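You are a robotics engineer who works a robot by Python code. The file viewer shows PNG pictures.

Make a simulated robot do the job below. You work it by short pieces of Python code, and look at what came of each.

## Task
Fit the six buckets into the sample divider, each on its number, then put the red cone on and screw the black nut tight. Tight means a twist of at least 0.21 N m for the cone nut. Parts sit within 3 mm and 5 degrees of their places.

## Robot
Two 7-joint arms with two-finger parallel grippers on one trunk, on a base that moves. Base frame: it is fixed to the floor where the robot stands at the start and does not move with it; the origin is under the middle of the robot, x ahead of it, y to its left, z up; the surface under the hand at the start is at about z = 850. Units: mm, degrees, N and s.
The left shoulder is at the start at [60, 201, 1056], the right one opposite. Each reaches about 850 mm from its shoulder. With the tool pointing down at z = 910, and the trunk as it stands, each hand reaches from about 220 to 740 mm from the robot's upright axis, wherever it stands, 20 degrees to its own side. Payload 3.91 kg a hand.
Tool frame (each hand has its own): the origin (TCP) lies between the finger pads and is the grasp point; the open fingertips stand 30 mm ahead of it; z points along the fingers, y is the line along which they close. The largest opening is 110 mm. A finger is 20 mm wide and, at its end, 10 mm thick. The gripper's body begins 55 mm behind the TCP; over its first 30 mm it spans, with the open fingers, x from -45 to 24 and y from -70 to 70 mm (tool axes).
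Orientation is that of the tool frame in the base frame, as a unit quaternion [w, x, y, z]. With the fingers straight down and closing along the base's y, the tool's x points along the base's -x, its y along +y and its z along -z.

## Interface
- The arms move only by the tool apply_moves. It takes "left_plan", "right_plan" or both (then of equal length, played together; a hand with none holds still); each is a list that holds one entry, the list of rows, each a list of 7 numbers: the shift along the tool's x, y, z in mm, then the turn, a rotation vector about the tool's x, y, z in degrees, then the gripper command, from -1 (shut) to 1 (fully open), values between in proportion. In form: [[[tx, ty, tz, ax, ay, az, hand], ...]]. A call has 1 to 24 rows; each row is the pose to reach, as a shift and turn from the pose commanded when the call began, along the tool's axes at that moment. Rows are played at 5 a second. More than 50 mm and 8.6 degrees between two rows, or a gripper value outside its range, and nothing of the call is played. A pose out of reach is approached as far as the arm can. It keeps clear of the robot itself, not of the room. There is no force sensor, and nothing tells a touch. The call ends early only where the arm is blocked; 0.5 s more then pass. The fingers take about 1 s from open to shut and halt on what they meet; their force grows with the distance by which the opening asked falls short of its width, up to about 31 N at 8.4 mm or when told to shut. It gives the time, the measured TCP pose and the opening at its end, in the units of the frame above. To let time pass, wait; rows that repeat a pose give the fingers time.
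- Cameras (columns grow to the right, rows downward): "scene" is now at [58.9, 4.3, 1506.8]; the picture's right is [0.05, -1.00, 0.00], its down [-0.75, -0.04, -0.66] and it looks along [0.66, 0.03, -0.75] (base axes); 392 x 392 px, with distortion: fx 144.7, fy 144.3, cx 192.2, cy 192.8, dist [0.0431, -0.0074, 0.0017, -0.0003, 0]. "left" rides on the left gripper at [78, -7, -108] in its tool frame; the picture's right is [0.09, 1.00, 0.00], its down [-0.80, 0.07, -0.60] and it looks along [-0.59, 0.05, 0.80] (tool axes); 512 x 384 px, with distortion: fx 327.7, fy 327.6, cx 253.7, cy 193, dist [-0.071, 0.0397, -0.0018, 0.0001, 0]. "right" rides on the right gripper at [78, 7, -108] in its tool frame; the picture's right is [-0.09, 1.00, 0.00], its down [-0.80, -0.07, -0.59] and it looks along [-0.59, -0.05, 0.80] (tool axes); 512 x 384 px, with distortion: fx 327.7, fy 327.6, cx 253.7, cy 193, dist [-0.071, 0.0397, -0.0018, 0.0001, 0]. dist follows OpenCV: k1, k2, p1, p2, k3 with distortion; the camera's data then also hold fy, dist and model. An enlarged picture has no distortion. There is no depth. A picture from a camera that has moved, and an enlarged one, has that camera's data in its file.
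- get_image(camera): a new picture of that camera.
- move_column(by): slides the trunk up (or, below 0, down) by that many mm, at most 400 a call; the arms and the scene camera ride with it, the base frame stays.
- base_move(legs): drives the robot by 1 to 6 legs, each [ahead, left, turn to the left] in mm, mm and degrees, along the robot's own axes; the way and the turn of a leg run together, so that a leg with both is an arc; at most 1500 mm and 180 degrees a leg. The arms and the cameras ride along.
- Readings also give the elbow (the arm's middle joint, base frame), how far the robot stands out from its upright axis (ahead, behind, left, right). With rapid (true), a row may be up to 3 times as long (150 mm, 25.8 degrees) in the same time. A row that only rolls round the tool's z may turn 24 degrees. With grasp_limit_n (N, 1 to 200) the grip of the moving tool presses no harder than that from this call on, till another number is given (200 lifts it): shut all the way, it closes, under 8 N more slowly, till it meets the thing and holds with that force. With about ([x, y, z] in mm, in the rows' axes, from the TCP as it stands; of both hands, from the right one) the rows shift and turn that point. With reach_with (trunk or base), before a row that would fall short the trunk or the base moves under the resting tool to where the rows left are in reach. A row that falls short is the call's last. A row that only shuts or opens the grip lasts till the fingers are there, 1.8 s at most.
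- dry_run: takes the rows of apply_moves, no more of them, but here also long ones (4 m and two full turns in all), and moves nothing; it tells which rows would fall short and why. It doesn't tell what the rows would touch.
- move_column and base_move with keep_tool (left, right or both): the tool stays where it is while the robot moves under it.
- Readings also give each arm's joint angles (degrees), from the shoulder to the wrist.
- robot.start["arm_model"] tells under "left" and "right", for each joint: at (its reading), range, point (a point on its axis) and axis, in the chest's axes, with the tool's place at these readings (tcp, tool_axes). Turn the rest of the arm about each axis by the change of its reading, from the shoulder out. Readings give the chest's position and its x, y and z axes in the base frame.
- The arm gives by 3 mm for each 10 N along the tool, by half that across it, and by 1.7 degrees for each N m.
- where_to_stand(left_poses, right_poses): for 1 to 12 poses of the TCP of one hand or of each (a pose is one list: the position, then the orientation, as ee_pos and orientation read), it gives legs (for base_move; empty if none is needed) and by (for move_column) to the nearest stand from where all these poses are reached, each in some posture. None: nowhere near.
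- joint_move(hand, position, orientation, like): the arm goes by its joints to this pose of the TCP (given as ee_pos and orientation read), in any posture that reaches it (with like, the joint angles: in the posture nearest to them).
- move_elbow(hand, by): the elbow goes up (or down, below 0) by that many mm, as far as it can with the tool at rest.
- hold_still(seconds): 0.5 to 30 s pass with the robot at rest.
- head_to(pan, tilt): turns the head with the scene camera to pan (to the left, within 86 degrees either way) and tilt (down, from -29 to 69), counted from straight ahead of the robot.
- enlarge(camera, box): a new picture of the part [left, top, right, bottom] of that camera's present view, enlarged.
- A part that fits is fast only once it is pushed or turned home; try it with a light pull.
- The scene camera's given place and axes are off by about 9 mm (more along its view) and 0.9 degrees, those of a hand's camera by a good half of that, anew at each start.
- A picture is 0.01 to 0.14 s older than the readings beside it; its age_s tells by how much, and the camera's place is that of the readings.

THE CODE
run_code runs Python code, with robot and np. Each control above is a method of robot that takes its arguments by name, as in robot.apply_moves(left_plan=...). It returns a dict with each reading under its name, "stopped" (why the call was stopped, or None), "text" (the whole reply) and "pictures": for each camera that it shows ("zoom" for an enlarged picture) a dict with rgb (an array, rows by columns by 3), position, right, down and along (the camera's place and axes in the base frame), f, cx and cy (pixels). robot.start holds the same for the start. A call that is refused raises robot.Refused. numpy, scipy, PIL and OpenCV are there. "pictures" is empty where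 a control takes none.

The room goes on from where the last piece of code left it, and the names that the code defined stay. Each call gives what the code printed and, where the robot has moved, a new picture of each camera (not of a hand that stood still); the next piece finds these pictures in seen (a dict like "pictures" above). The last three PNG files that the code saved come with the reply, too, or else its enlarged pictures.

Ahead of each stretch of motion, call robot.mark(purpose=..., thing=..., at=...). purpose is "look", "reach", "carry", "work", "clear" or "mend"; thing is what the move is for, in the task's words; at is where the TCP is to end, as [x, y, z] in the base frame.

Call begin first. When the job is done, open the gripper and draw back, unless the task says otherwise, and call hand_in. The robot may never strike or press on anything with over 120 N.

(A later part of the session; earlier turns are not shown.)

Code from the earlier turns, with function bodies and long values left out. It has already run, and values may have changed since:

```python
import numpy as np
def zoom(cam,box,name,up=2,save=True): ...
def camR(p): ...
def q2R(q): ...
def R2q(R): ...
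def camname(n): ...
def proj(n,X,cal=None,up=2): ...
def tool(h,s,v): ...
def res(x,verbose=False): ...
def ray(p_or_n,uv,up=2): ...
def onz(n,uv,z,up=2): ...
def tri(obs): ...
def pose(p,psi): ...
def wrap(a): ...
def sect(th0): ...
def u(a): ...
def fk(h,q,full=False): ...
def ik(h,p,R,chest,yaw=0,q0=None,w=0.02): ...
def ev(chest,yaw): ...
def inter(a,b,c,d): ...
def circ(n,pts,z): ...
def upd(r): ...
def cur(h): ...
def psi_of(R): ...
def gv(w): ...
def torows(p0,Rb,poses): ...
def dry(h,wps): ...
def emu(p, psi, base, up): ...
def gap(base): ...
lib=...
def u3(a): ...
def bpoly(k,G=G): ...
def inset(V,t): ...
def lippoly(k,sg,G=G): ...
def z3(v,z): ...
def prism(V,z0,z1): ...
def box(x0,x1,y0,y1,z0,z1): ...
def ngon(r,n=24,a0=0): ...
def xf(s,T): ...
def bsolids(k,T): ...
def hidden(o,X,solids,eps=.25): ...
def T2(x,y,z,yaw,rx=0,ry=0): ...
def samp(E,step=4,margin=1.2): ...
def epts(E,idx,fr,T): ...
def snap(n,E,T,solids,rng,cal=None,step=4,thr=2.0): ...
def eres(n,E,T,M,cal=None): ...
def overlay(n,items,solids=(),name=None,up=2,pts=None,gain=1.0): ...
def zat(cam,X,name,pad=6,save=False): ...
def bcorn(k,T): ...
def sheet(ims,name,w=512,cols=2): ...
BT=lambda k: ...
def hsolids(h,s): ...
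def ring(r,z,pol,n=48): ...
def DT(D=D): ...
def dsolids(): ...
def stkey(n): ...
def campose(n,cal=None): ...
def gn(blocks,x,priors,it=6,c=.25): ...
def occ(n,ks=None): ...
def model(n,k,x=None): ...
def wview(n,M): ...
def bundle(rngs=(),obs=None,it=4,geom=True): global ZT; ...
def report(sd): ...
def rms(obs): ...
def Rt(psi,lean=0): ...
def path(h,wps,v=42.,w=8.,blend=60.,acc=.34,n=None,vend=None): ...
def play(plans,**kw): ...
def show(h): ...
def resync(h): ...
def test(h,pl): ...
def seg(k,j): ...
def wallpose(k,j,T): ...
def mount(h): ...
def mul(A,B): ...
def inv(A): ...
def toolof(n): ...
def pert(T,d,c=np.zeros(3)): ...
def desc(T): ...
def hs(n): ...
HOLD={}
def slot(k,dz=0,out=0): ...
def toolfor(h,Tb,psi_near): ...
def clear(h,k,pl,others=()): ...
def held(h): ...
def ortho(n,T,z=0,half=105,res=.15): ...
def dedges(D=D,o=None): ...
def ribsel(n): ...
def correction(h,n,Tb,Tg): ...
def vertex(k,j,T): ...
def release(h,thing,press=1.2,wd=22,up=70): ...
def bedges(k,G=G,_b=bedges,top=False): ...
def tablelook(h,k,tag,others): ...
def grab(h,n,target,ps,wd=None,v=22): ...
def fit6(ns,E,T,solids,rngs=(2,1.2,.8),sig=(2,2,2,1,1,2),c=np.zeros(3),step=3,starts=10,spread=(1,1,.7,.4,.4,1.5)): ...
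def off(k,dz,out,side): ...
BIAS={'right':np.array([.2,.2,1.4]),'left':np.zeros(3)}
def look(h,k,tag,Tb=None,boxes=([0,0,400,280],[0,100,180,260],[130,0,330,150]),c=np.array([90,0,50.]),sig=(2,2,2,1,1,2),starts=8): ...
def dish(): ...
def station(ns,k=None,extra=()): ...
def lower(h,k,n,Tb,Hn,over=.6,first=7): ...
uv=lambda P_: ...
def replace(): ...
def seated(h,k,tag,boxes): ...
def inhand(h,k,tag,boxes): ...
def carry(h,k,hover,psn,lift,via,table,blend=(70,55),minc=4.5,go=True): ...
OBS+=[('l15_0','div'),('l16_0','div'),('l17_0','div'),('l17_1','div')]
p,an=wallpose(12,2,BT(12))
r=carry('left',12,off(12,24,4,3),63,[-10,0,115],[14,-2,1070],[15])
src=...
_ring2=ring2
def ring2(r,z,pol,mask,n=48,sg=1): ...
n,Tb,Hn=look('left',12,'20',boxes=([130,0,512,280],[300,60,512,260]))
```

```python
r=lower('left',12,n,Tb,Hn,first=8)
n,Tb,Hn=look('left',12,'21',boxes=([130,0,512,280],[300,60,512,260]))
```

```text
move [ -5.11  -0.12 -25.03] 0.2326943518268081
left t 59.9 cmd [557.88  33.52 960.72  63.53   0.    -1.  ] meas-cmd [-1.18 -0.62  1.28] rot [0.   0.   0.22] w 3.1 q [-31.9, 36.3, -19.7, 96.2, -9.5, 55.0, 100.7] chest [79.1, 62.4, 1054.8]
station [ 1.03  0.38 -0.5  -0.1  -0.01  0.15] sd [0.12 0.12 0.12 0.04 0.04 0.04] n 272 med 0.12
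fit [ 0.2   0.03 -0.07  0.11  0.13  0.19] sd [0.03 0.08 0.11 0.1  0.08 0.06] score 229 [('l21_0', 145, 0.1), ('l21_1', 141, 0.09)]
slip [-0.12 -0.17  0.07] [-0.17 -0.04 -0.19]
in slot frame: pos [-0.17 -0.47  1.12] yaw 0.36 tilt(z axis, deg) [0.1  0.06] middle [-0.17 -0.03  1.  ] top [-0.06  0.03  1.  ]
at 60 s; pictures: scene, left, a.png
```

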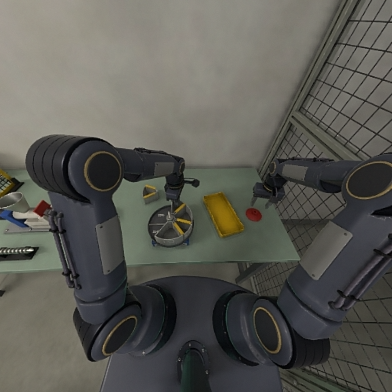

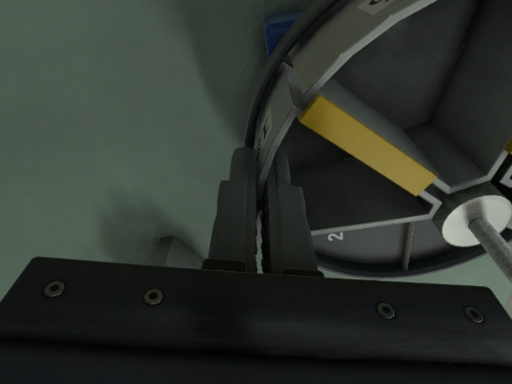

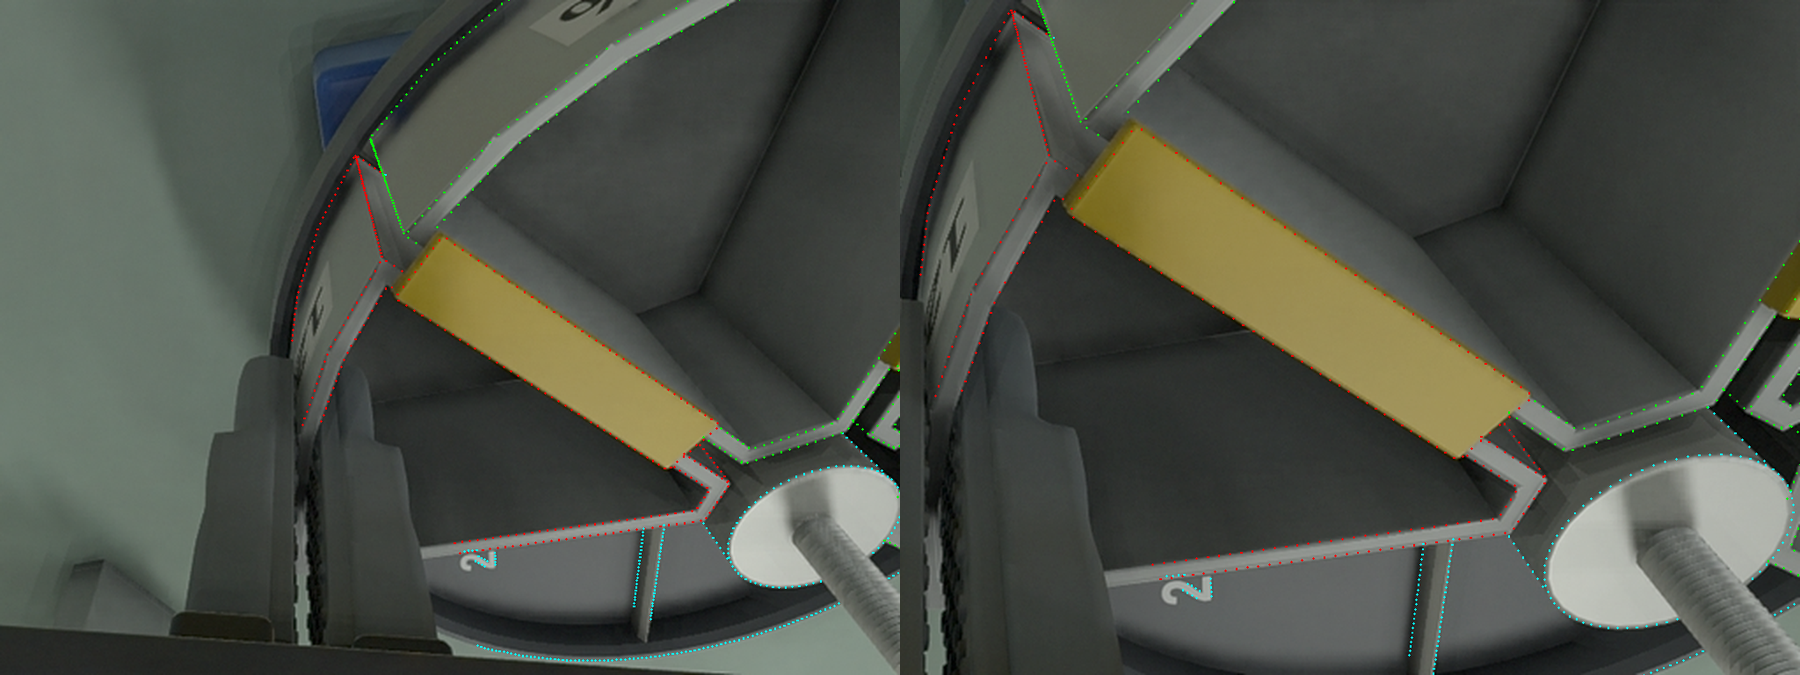

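```python
r=release('left','12% bucket',press=1.8,wd=22)
HOLD.pop('left')
n,Tb=seated('left',12,'22',([130,0,512,280],[220,0,460,220]))
print('tube end',tri({'s_b3':(141,167),'l_f2':(768,308)}))
print('red top',[onz('s_left',(528,213),z).round() for z in(960,990,1020)],'hopper',[onz('s_left',(460,165),z).round() for z in(1020,1060)])
print(wallpose(25,4,BT(25)))
```

```text
left t 62.3 cmd [ 557.88   33.52 1030.72   63.53    0.     -0.6 ] meas-cmd [-0.28 -0.12  1.18] rot [-0.06  0.1   0.22] w 21.9 q [-34.9, 30.8, -19.9, 90.7, -9.9, 66.4, 101.1] chest [79.0, 62.5, 1054.7]
station [ 0.47  1.02 -1.04  0.04  0.02  0.22] sd [0.19 0.19 0.13 0.05 0.04 0.04] n 644 med 0.14
fit [ 0.11  0.34 -0.01 -0.35 -0.07  0.38] sd [0.04 0.1  0.2  0.15 0.11 0.08] score 292 [('l22_0', 177, 0.08), ('l22_1', 178, 0.08)]
in slot frame: pos [ 0.13 -0.47 -0.39] yaw 0.38 tilt(z axis, deg) [-0.25  0.26] middle [ 0.12 -0.01 -0.09] top [-0.13  0.26 -0.09]
tube end (array([611.5 , 507.76, 936.04]), [0.3, 0.3])
red top [array([690., 621., 960.]), array([655., 588., 990.]), array([ 620.,  554., 1020.])] hopper [array([ 680.,  647., 1020.]), array([ 629.,  594., 1060.])]
(array([593.56, 441.95, 910.71]), np.float64(69.14543532646))
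at 62 s; pictures: scene, left, a.png
```

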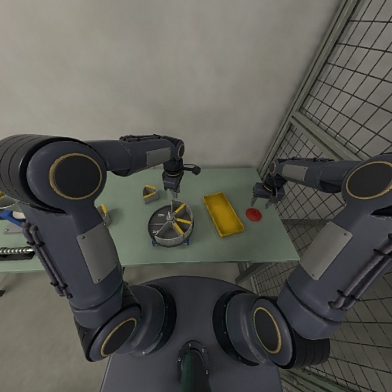

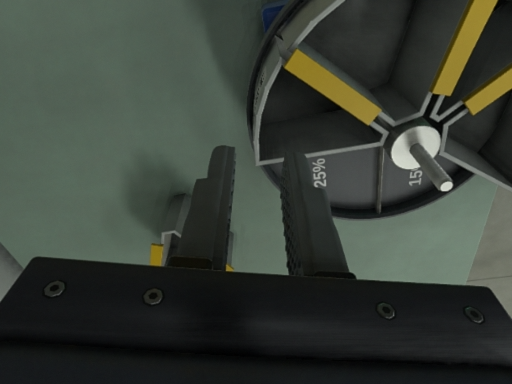

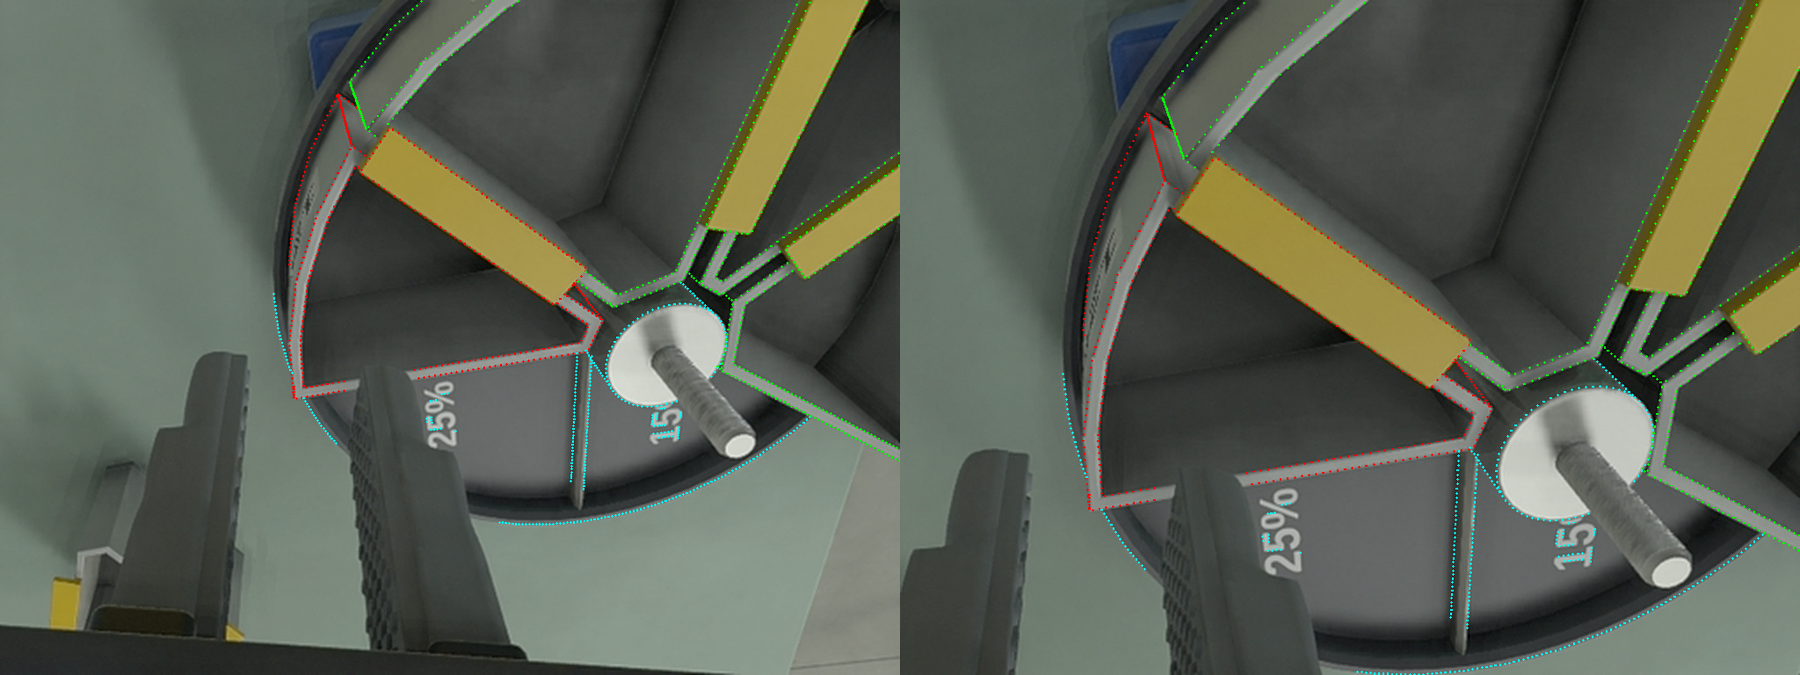

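```python
OBS+=[('l20_0','div'),('l22_0','div'),('l22_1','div')]
p,an=wallpose(25,4,BT(25)); ps=an-90; q=p-np.array([-.8,-.5,1.])
pl=path('left',[([q[0]-3,q[1]-20,1040],ps,0,24),(q+[0,0,52],ps,0,24)],blend=60)
tt=test('left',pl); print(len(pl),tt); assert tt.startswith('every')
robot.mark(purpose='reach',thing='25% bucket',at=[float(a) for a in p+[0,0,4]])
r=play({'left':pl})
n=tablelook('left',25,'23',[15]); replace()
print('tool',desc(toolof(n)),psi_of(toolof(n)[1]),wallpose(25,4,BT(25)))
```

```text
14 every row is in reach
left t 66.3 cmd [594.36 442.45 961.71 -20.85   0.    -0.56] meas-cmd [-2.16 -1.35  0.89] rot [ 0.32 -0.17  0.12] w 24.3 q [20.0, 21.8, -22.1, 89.4, -8.8, 57.3, -40.8] chest [78.2, 62.1, 1054.5]
l23_25 25 170 0.11 | 
station [0.4  0.11 0.12 0.06 0.05 0.04] cal [-2.12 -4.67 -2.86  0.42  0.04 -0.53] [559.23 352.05  69.16] [0.34 0.27 0.06] ZT 850.6216503386444
tool pos [592.89 441.96 962.07] yaw 159.21 tilt(z axis, deg) [0.11 0.22] -20.788786172612177 (array([593.43, 441.92, 910.7 ]), np.float64(69.16389221462758))
at 66 s; pictures: scene, left, a.png
```

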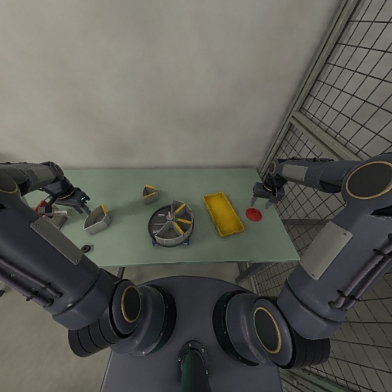

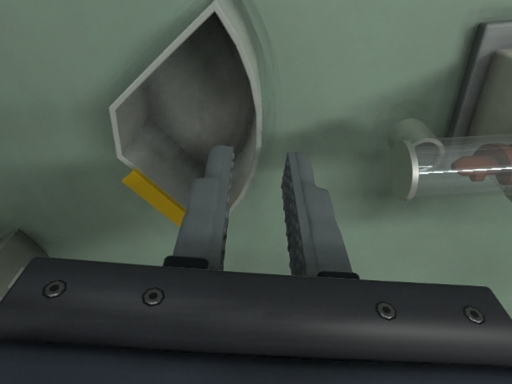

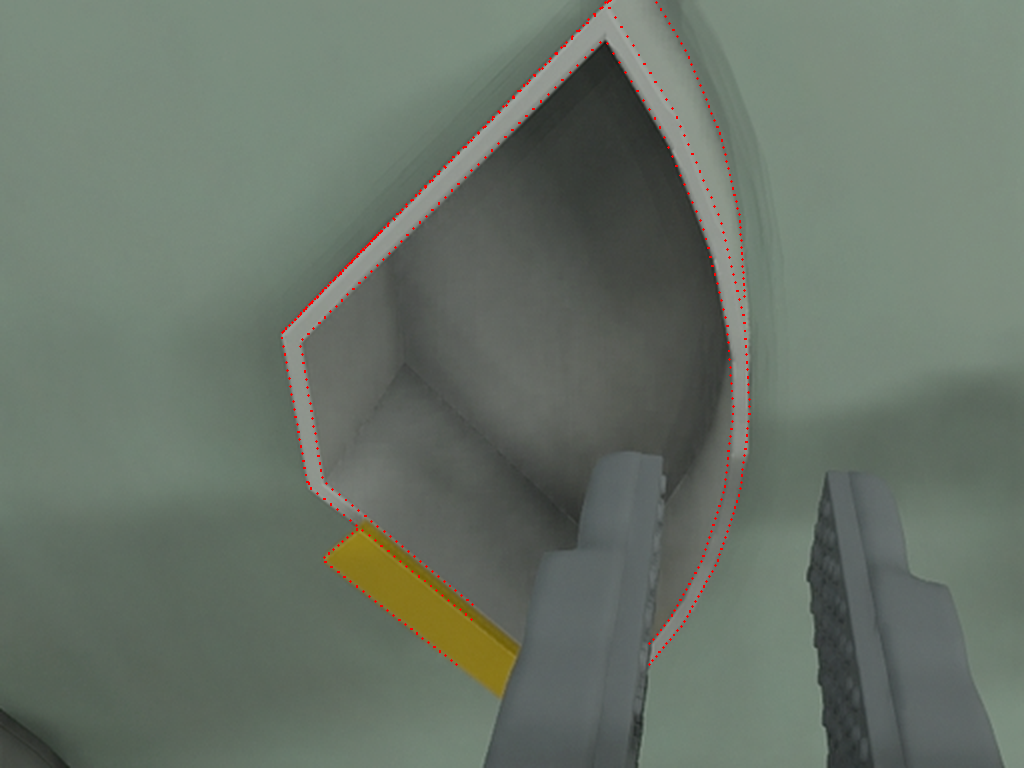

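```python
p,an=wallpose(25,4,BT(25))
r=grab('left',n,p+[0,0,3.5],an-90)
inhand('left',25,'24',[[30,0,350,270]])
carry('left',25,off(25,24,4,3),-56,[0,-12,120],[8,12,1095],[15],go=False)
```

```text
move [  0.54  -0.04 -47.87] -0.047321612760242715
left t 68.4 cmd [594.91 442.41 913.84 -20.9    0.    -1.  ] meas-cmd [-1.41 -1.41  2.36] rot [ 0.23 -0.04  0.17] w 3.4 q [22.5, 26.6, -21.5, 91.4, -7.4, 50.4, -41.8] chest [78.2, 62.1, 1054.5]
fit [-0.65 -0.6   0.19 -0.3   0.38  0.15] sd [0.07 0.09 0.16 0.09 0.08 0.08] score 151 [('l24_0', 193, 0.09)]
pos [558.48 351.1  851.47] yaw 69.32 tilt(z axis, deg) [0.38 0.3 ] | pos [559.23 352.05 850.62] yaw 69.16 tilt(z axis, deg) [0. 0.]
[553.73 135.2  989.71] -55.81350202051013 14 {'hub': 8.1, 'stud': 19.0, 'dish': 11.6, '20_0': 26.9, '10_0': 39.6, '10_1': 54.7, '18_0': 24.5, '18_1': 48.7, '12_0': 10.2, '12_1': 21.7, '15_0': 80.1, '15_1': 86.0, '15_2': 78.2} every row is in reach
NOT PLAYED
at 68 s; pictures: scene, left, a.png
```

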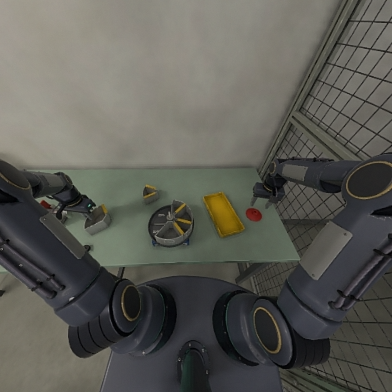

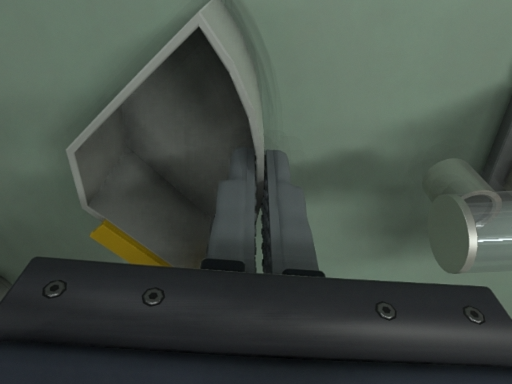

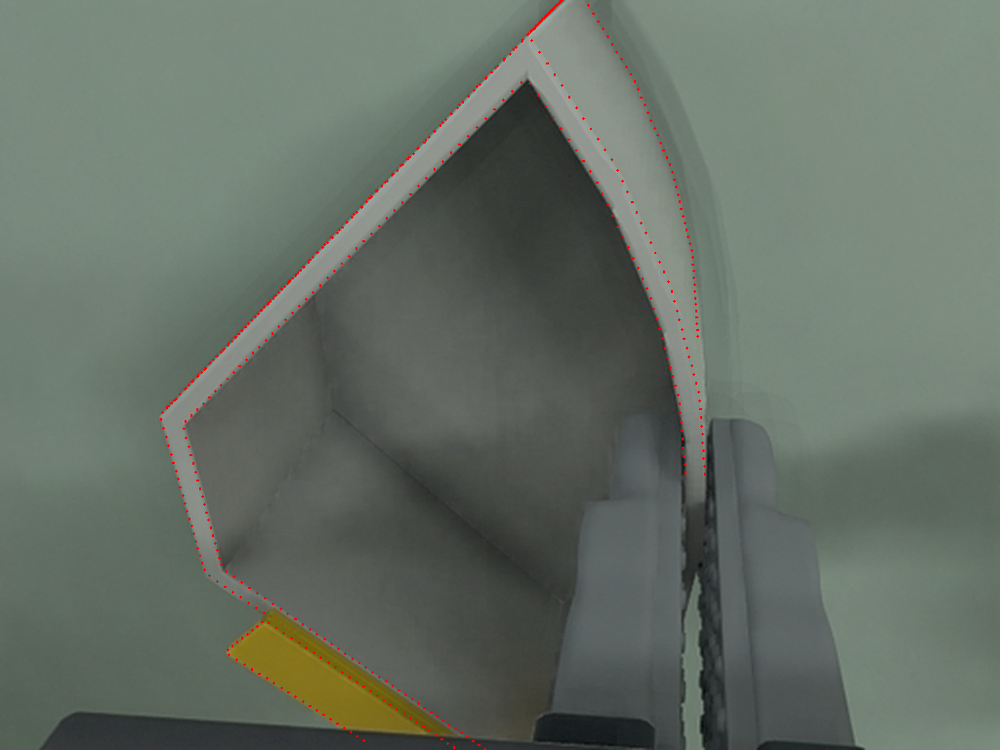

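```python
r=carry('left',25,off(25,24,4,3),-56,[0,-12,120],[8,12,1095],[15])
if r: n,Tb,Hn=look('left',25,'25',boxes=([0,0,380,280],[0,60,220,260]))
```

```text
[553.73 135.2  989.71] -55.81350202051013 14 {'hub': 8.1, 'stud': 19.0, 'dish': 11.6, '20_0': 26.9, '10_0': 39.6, '10_1': 54.7, '18_0': 24.5, '18_1': 48.7, '12_0': 10.2, '12_1': 21.7, '15_0': 80.1, '15_1': 86.0, '15_2': 78.2} every row is in reach
left t 71.8 cmd [553.73 135.2  989.71 -55.81   0.    -1.  ] meas-cmd [-0.73  0.3   1.19] rot [ 0.3  -0.16  0.02] w 3.6 q [-11.1, 21.9, -4.2, 103.9, -22.0, 58.7, -20.6] chest [78.0, 61.3, 1055.9]
station [ 0.07  0.49  0.42  0.02 -0.15  0.1 ] sd [0.24 0.23 0.2  0.06 0.06 0.04] n 445 med 0.12
fit [0.05 0.15 0.58 0.67 0.13 0.21] sd [0.03 0.09 0.14 0.11 0.06 0.07] score 245 [('l25_0', 198, 0.11), ('l25_1', 138, 0.1)]
slip [ 0.1   0.13 -0.58] [-0.27  0.63 -0.21]
in slot frame: pos [ 4.88  4.03 24.95] yaw 0.14 tilt(z axis, deg) [ 0.04 -1.04] middle [ 4.88  4.2  24.9 ] top [ 4.92  3.11 24.89]
at 72 s; pictures: scene, left, a.png
```

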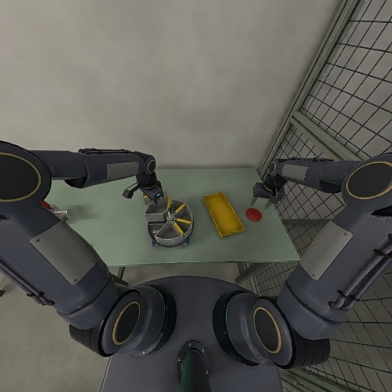

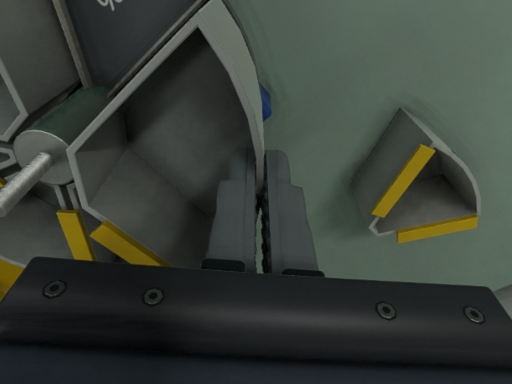

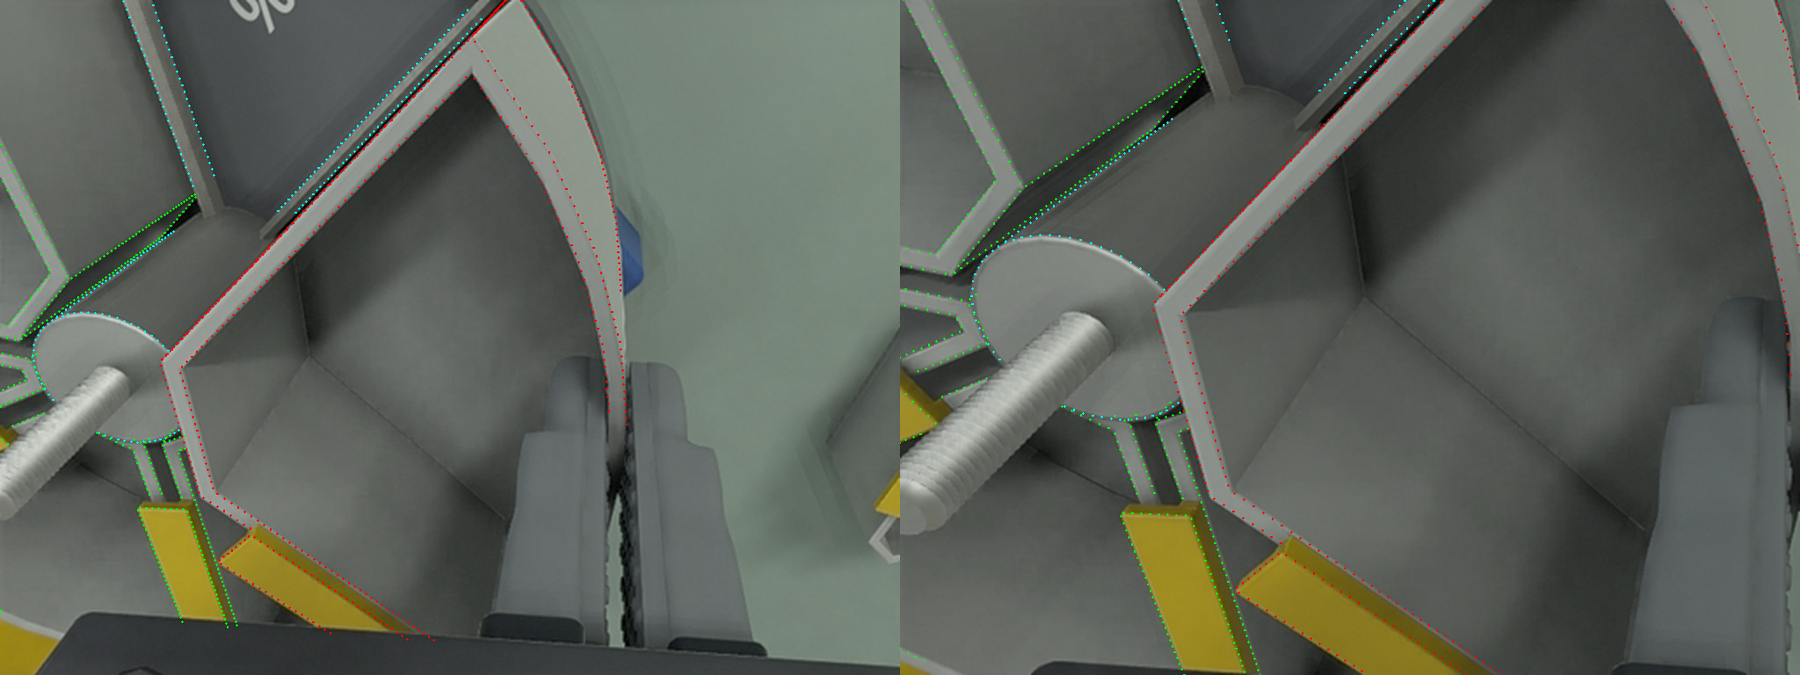

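```python
Tb2=mul(slot(25),T2(4.9,3.3,24.7,.14))
r=lower('left',25,n,Tb2,mul(inv(toolof(n)),Tb2),first=8)
n,Tb,Hn=look('left',25,'26',boxes=([0,0,380,280],[0,60,220,260]),sig=(2,2,2,.2,.2,2))
```

```text
move [ -2.05  -5.69 -24.7 ] -0.13999999999998636
left t 73.1 cmd [551.68 129.51 964.41 -55.95   0.    -1.  ] meas-cmd [-0.88 -1.81  2.49] rot [-0.05 -0.1   0.  ] w 3.6 q [-10.7, 24.5, -4.5, 105.6, -22.4, 54.3, -19.5] chest [78.0, 61.3, 1055.9]
station [-1.03  0.65  0.92  0.07 -0.03  0.12] sd [0.21 0.22 0.19 0.06 0.07 0.05] n 356 med 0.12
fit [ 0.15 -0.04  0.07  0.57  0.57 -0.1 ] sd [0.03 0.09 0.14 0.1  0.06 0.07] score 239 [('l26_0', 197, 0.14), ('l26_1', 139, 0.12)]
slip [-0.12  0.11 -0.07] [0.15 0.79 0.1 ]
in slot frame: pos [-0.41 -0.55  1.46] yaw 0.00 tilt(z axis, deg) [ 0.36 -0.52] middle [-0.41 -0.54  1.02] top [-0.03 -1.09  1.02]
at 73 s; pictures: scene, left, a.png
```

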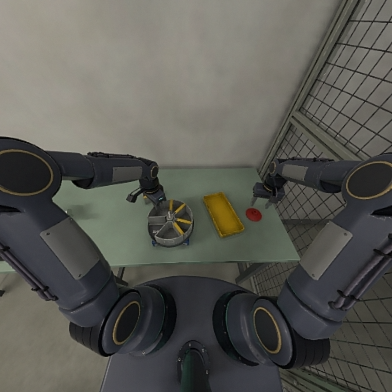

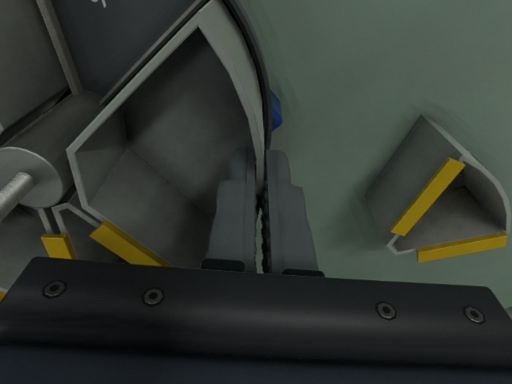

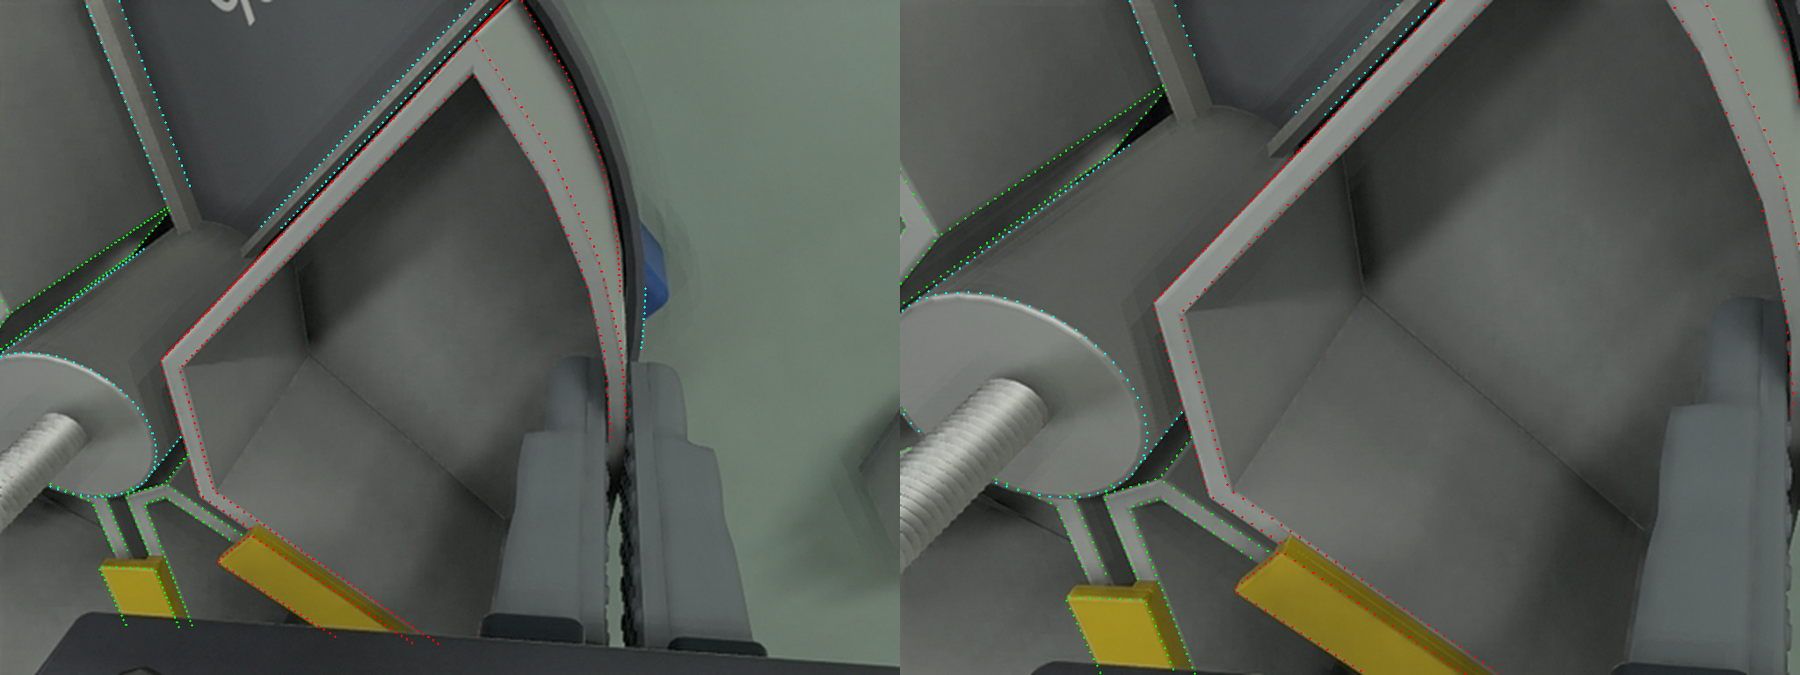

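```python
r=release('left','25% bucket',press=2.0,wd=22)
HOLD.pop('left')
n,Tb=seated('left',25,'27',([0,0,380,280],[40,0,300,220]))
```

```text
left t 75.2 cmd [ 551.68  129.51 1034.41  -55.95    0.     -0.6 ] meas-cmd [-2.58 -3.11  2.09] rot [-0.05 -0.1   0.  ] w 22.2 q [-13.3, 18.6, -2.8, 99.9, -20.5, 66.6, -20.3] chest [77.9, 61.3, 1055.9]
station [-0.79  0.65  0.88 -0.04 -0.01  0.11] sd [0.23 0.26 0.18 0.06 0.06 0.03] n 769 med 0.11
fit [ 0.65 -0.63  0.31  0.36  0.13  0.08] sd [0.04 0.09 0.18 0.14 0.08 0.08] score 331 [('l27_0', 220, 0.12), ('l27_1', 225, 0.12)]
in slot frame: pos [ 0.26 -0.7   0.16] yaw 0.08 tilt(z axis, deg) [-0.1  -0.36] middle [ 0.26 -0.6   0.28] top [ 0.16 -0.98  0.28]
at 75 s; pictures: scene, left, a.png
```

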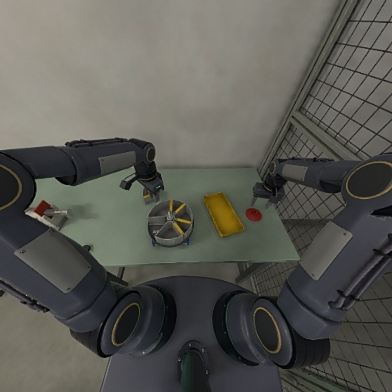

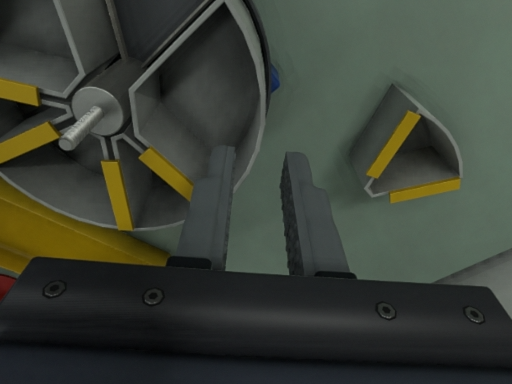

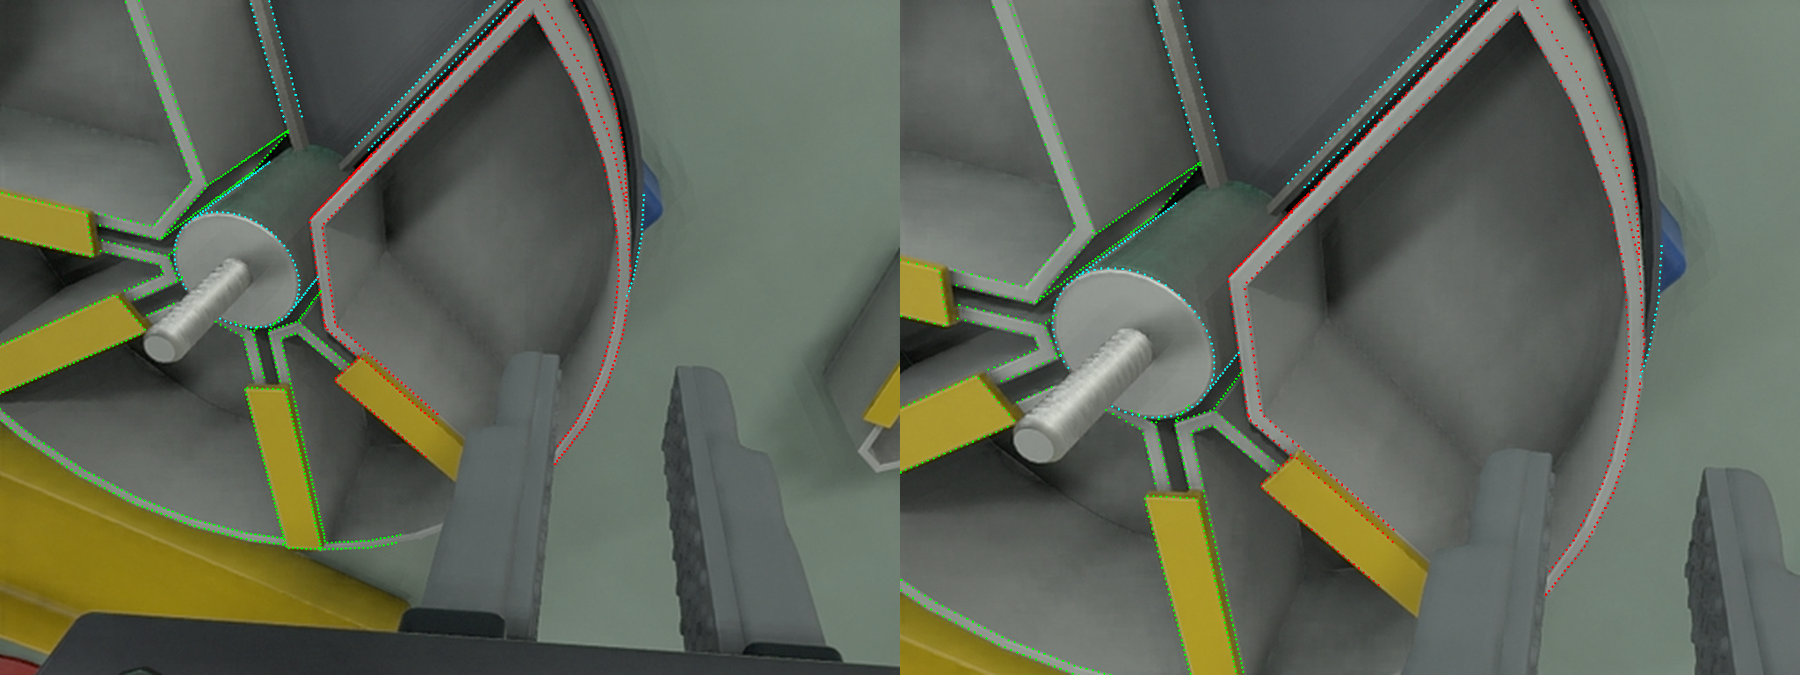

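```python
OBS+=[('l25_0','div'),('l27_0','div'),('l27_1','div')]
p,an=wallpose(15,2,BT(15)); ps=an-90; q=p-np.array([-.8,-.6,1.])
pl=path('left',[([q[0]-15,q[1]-6,1035],ps,0,22),(q+[0,0,50],ps,0,22)],blend=60)
tt=test('left',pl); print(len(pl),tt); assert tt.startswith('every')
robot.mark(purpose='reach',thing='15% bucket',at=[float(a) for a in p+[0,0,2]])
r=play({'left':pl})
n=tablelook('left',15,'28',[]); replace()
print('tool',desc(toolof(n)),psi_of(toolof(n)[1]),wallpose(15,2,BT(15)))
```

```text
10 every row is in reach
left t 77.7 cmd [691.61 201.31 959.7   -7.42   0.    -0.6 ] meas-cmd [-2.91 -0.81  1.1 ] rot [-0.11  0.01  0.19] w 22.2 q [-2.1, 38.4, -13.7, 76.4, -12.6, 63.5, 5.5] chest [78.4, 61.4, 1055.9]
l28_15 15 147 0.07 | 
station [-1.04  0.    0.26  0.05  0.01  0.  ] cal [-2.21 -4.64 -2.77  0.42  0.07 -0.54] [678.44 105.56  82.59] [0.24 0.23 0.06] ZT 850.564903074539
tool pos [688.78 200.12 961.95] yaw 172.82 tilt(z axis, deg) [-0.1  -0.04] -7.176509359912981 (array([690.84, 200.88, 910.64]), np.float64(82.58941916004382))
at 78 s; pictures: scene, left, a.png
```

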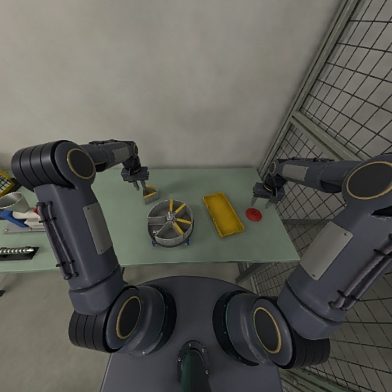

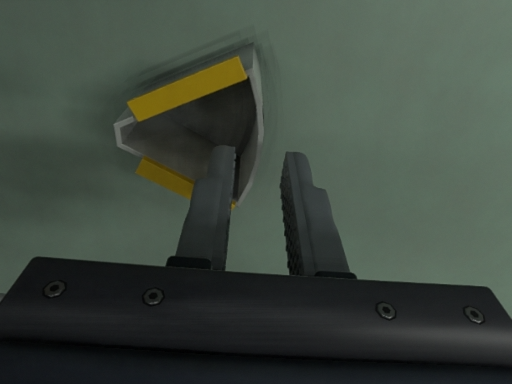

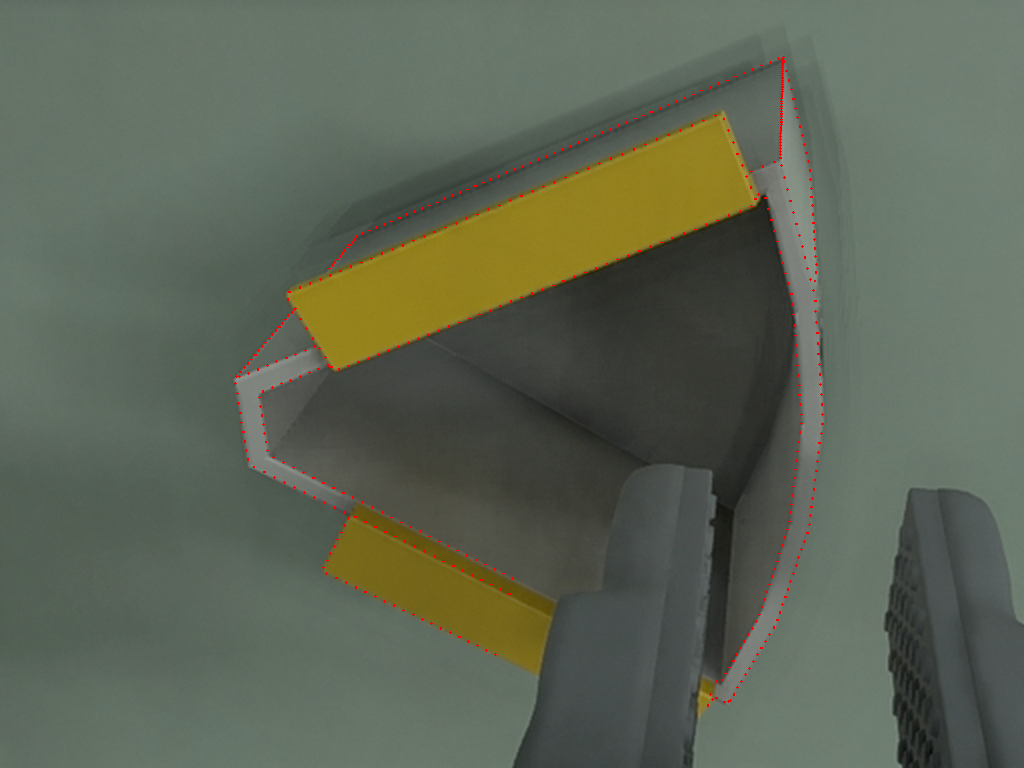

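```python
p,an=wallpose(15,2,BT(15))
r=grab('left',n,p+[0,0,2.5],an-90)
inhand('left',15,'29',[[40,20,340,270]])
BIAS['left']=np.array([-1.6,-.8,1.3])
carry('left',15,off(15,24,9,0),16,[-5,0,135],[-3,12,1110],[],go=False)
```

```text
move [  2.06   0.76 -48.81] -0.23407148004321243
left t 79.9 cmd [693.67 202.07 910.89  -7.65   0.    -1.  ] meas-cmd [-0.77 -0.47  1.21] rot [ 0.02  0.23 -0.03] w 3.3 q [0.0, 43.0, -13.6, 77.7, -12.5, 57.2, 4.8] chest [78.4, 61.3, 1055.9]
fit [ 0.23  0.71  0.66 -0.06 -0.44  0.48] sd [0.09 0.07 0.14 0.08 0.07 0.09] score 137 [('l29_0', 173, 0.08)]
pos [679.81 106.13 851.23] yaw 83.07 tilt(z axis, deg) [-0.44  0.06] | pos [678.44 105.56 850.56] yaw 82.59 tilt(z axis, deg) [0. 0.]
[444.37 177.66 985.51] 15.523739619030437 14 {'hub': 12.3, 'stud': 23.1, 'dish': 10.7, '20_0': 10.8, '10_0': 29.6, '10_1': 32.4, '18_0': 42.6, '18_1': 49.3, '12_0': 32.2, '12_1': 56.6, '25_0': 7.6, '25_1': 39.4} every row is in reach
NOT PLAYED
at 80 s; pictures: scene, left, a.png
```

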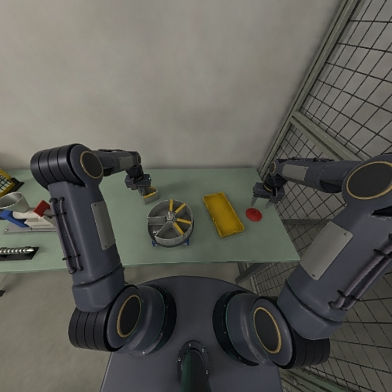

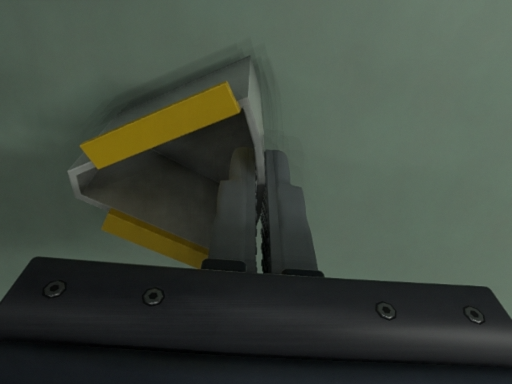

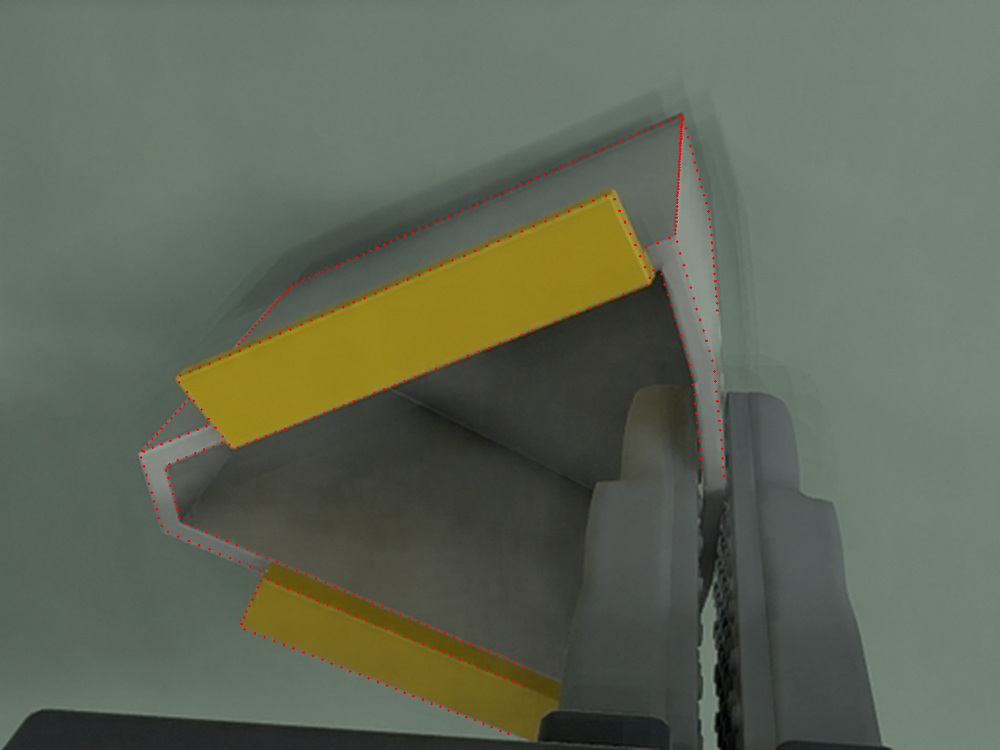

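```python
r=carry('left',15,off(15,24,9,0),16,[-5,0,130],[-7,24,1100],[],blend=(70,45))
if r: n,Tb,Hn=look('left',15,'30',boxes=([0,0,380,280],[0,40,240,260]))
```

```text
[444.37 177.66 985.51] 15.523739619030437 14 {'hub': 12.3, 'stud': 23.1, 'dish': 10.7, '20_0': 10.8, '10_0': 29.6, '10_1': 32.4, '18_0': 42.6, '18_1': 49.3, '12_0': 32.2, '12_1': 56.6, '25_0': 7.6, '25_1': 39.4} every row is in reach
left t 83.6 cmd [444.37 177.66 985.51  15.52   0.    -1.  ] meas-cmd [-1.37 -0.26  0.29] rot [-0.08 -0.24 -0.01] w 3.3 q [-20.5, 4.8, -12.6, 126.8, -23.6, 53.6, 54.0] chest [77.6, 61.5, 1055.9]
station [-0.28  0.23 -1.53 -0.08 -0.01 -0.  ] sd [0.18 0.17 0.14 0.05 0.06 0.04] n 393 med 0.08
fit [-0.49 -0.08  0.32 -0.24  0.54 -0.09] sd [0.08 0.03 0.1  0.07 0.07 0.06] score 333 [('l30_0', 183, 0.05), ('l30_1', 199, 0.05)]
slip [ 0.49  0.05 -0.32] [0.09 0.59 0.09]
in slot frame: pos [ 8.85  0.12 23.62] yaw -0.10 tilt(z axis, deg) [0.11 0.19] middle [ 8.85  0.01 23.48] top [ 8.96  0.21 23.48]
at 84 s; pictures: scene, left, a.png
```

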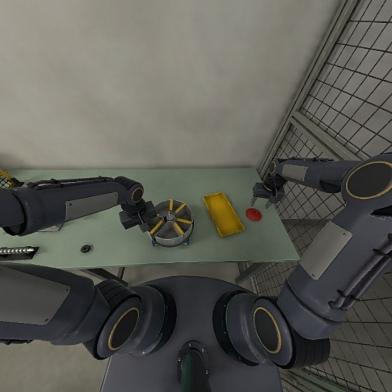

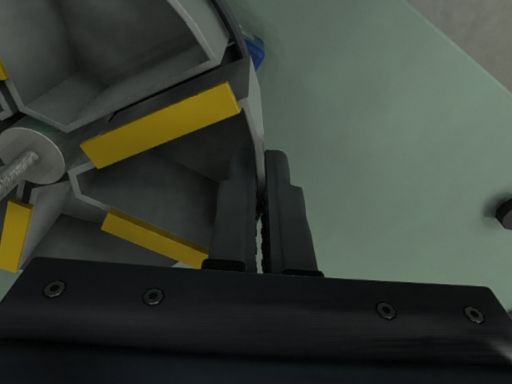

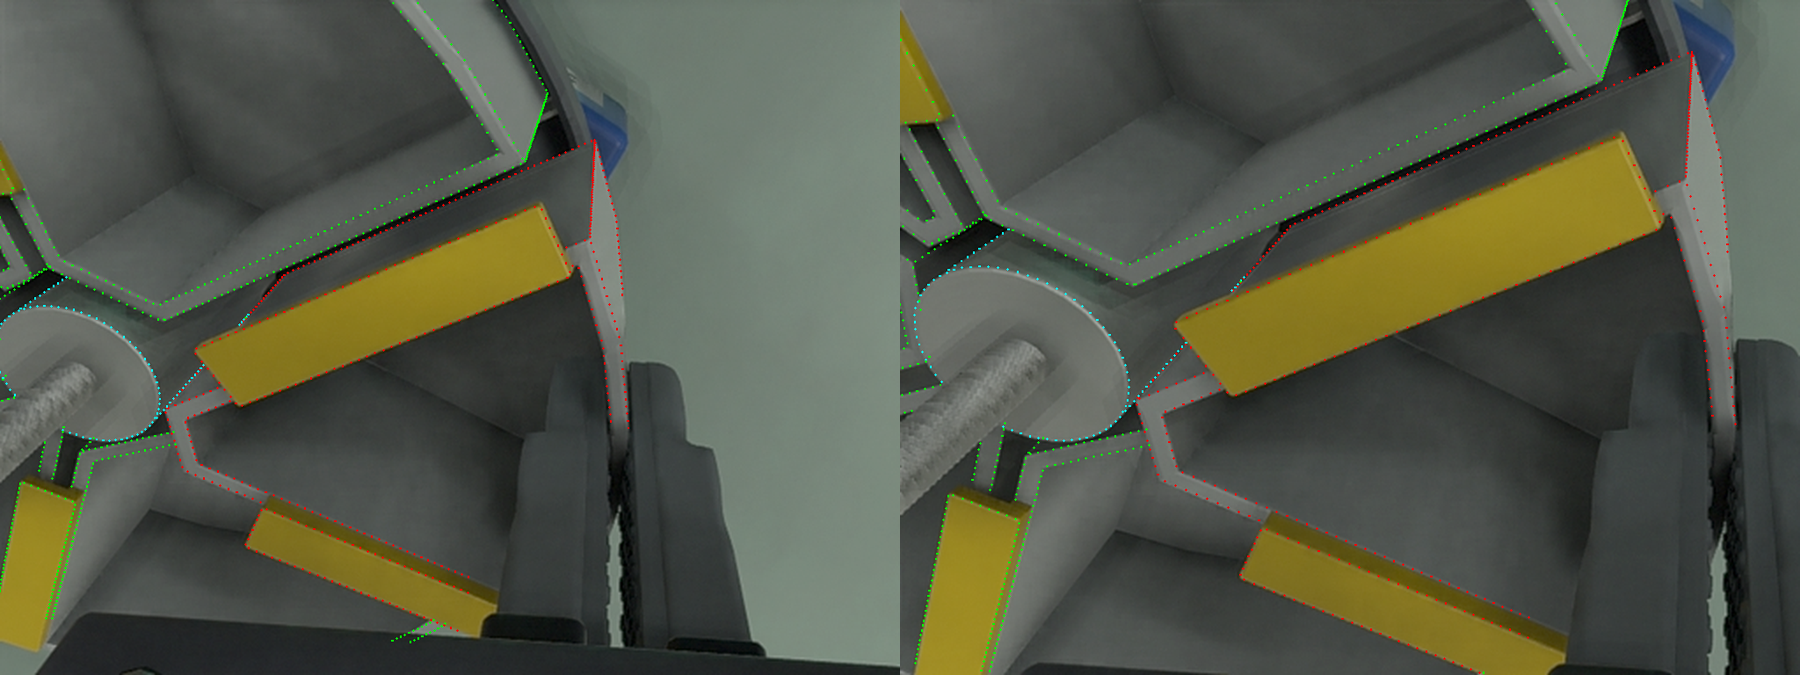

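```python
r=lower('left',15,n,Tb,Hn,first=5.5)
n,Tb,Hn=look('left',15,'31',boxes=([0,0,380,280],[0,40,240,260]))
```

```text
move [  2.46  -8.49 -23.48] 0.09765409912648693
left t 85.2 cmd [446.83 169.17 961.43  15.62   0.    -1.  ] meas-cmd [-0.33 -1.77  1.57] rot [-0.1  -0.13 -0.11] w 3.3 q [-20.0, 9.3, -12.8, 127.8, -24.1, 48.2, 55.5] chest [77.6, 61.4, 1056.0]
station [-0.37 -0.78 -0.07 -0.09  0.15  0.07] sd [0.14 0.19 0.11 0.08 0.05 0.04] n 246 med 0.08
fit [-0.1   0.04  0.08  0.01  0.11  0.1 ] sd [0.1  0.04 0.1  0.09 0.12 0.07] score 259 [('l31_0', 152, 0.08), ('l31_1', 162, 0.08)]
slip [ 0.08  0.06 -0.08] [-0.04  0.11 -0.1 ]
in slot frame: pos [-0.43  0.68  0.12] yaw 0.01 tilt(z axis, deg) [ 0.02 -0.04] middle [-0.43  0.69  0.1 ] top [-0.41  0.65  0.1 ]
at 85 s; pictures: scene, left, a.png
```

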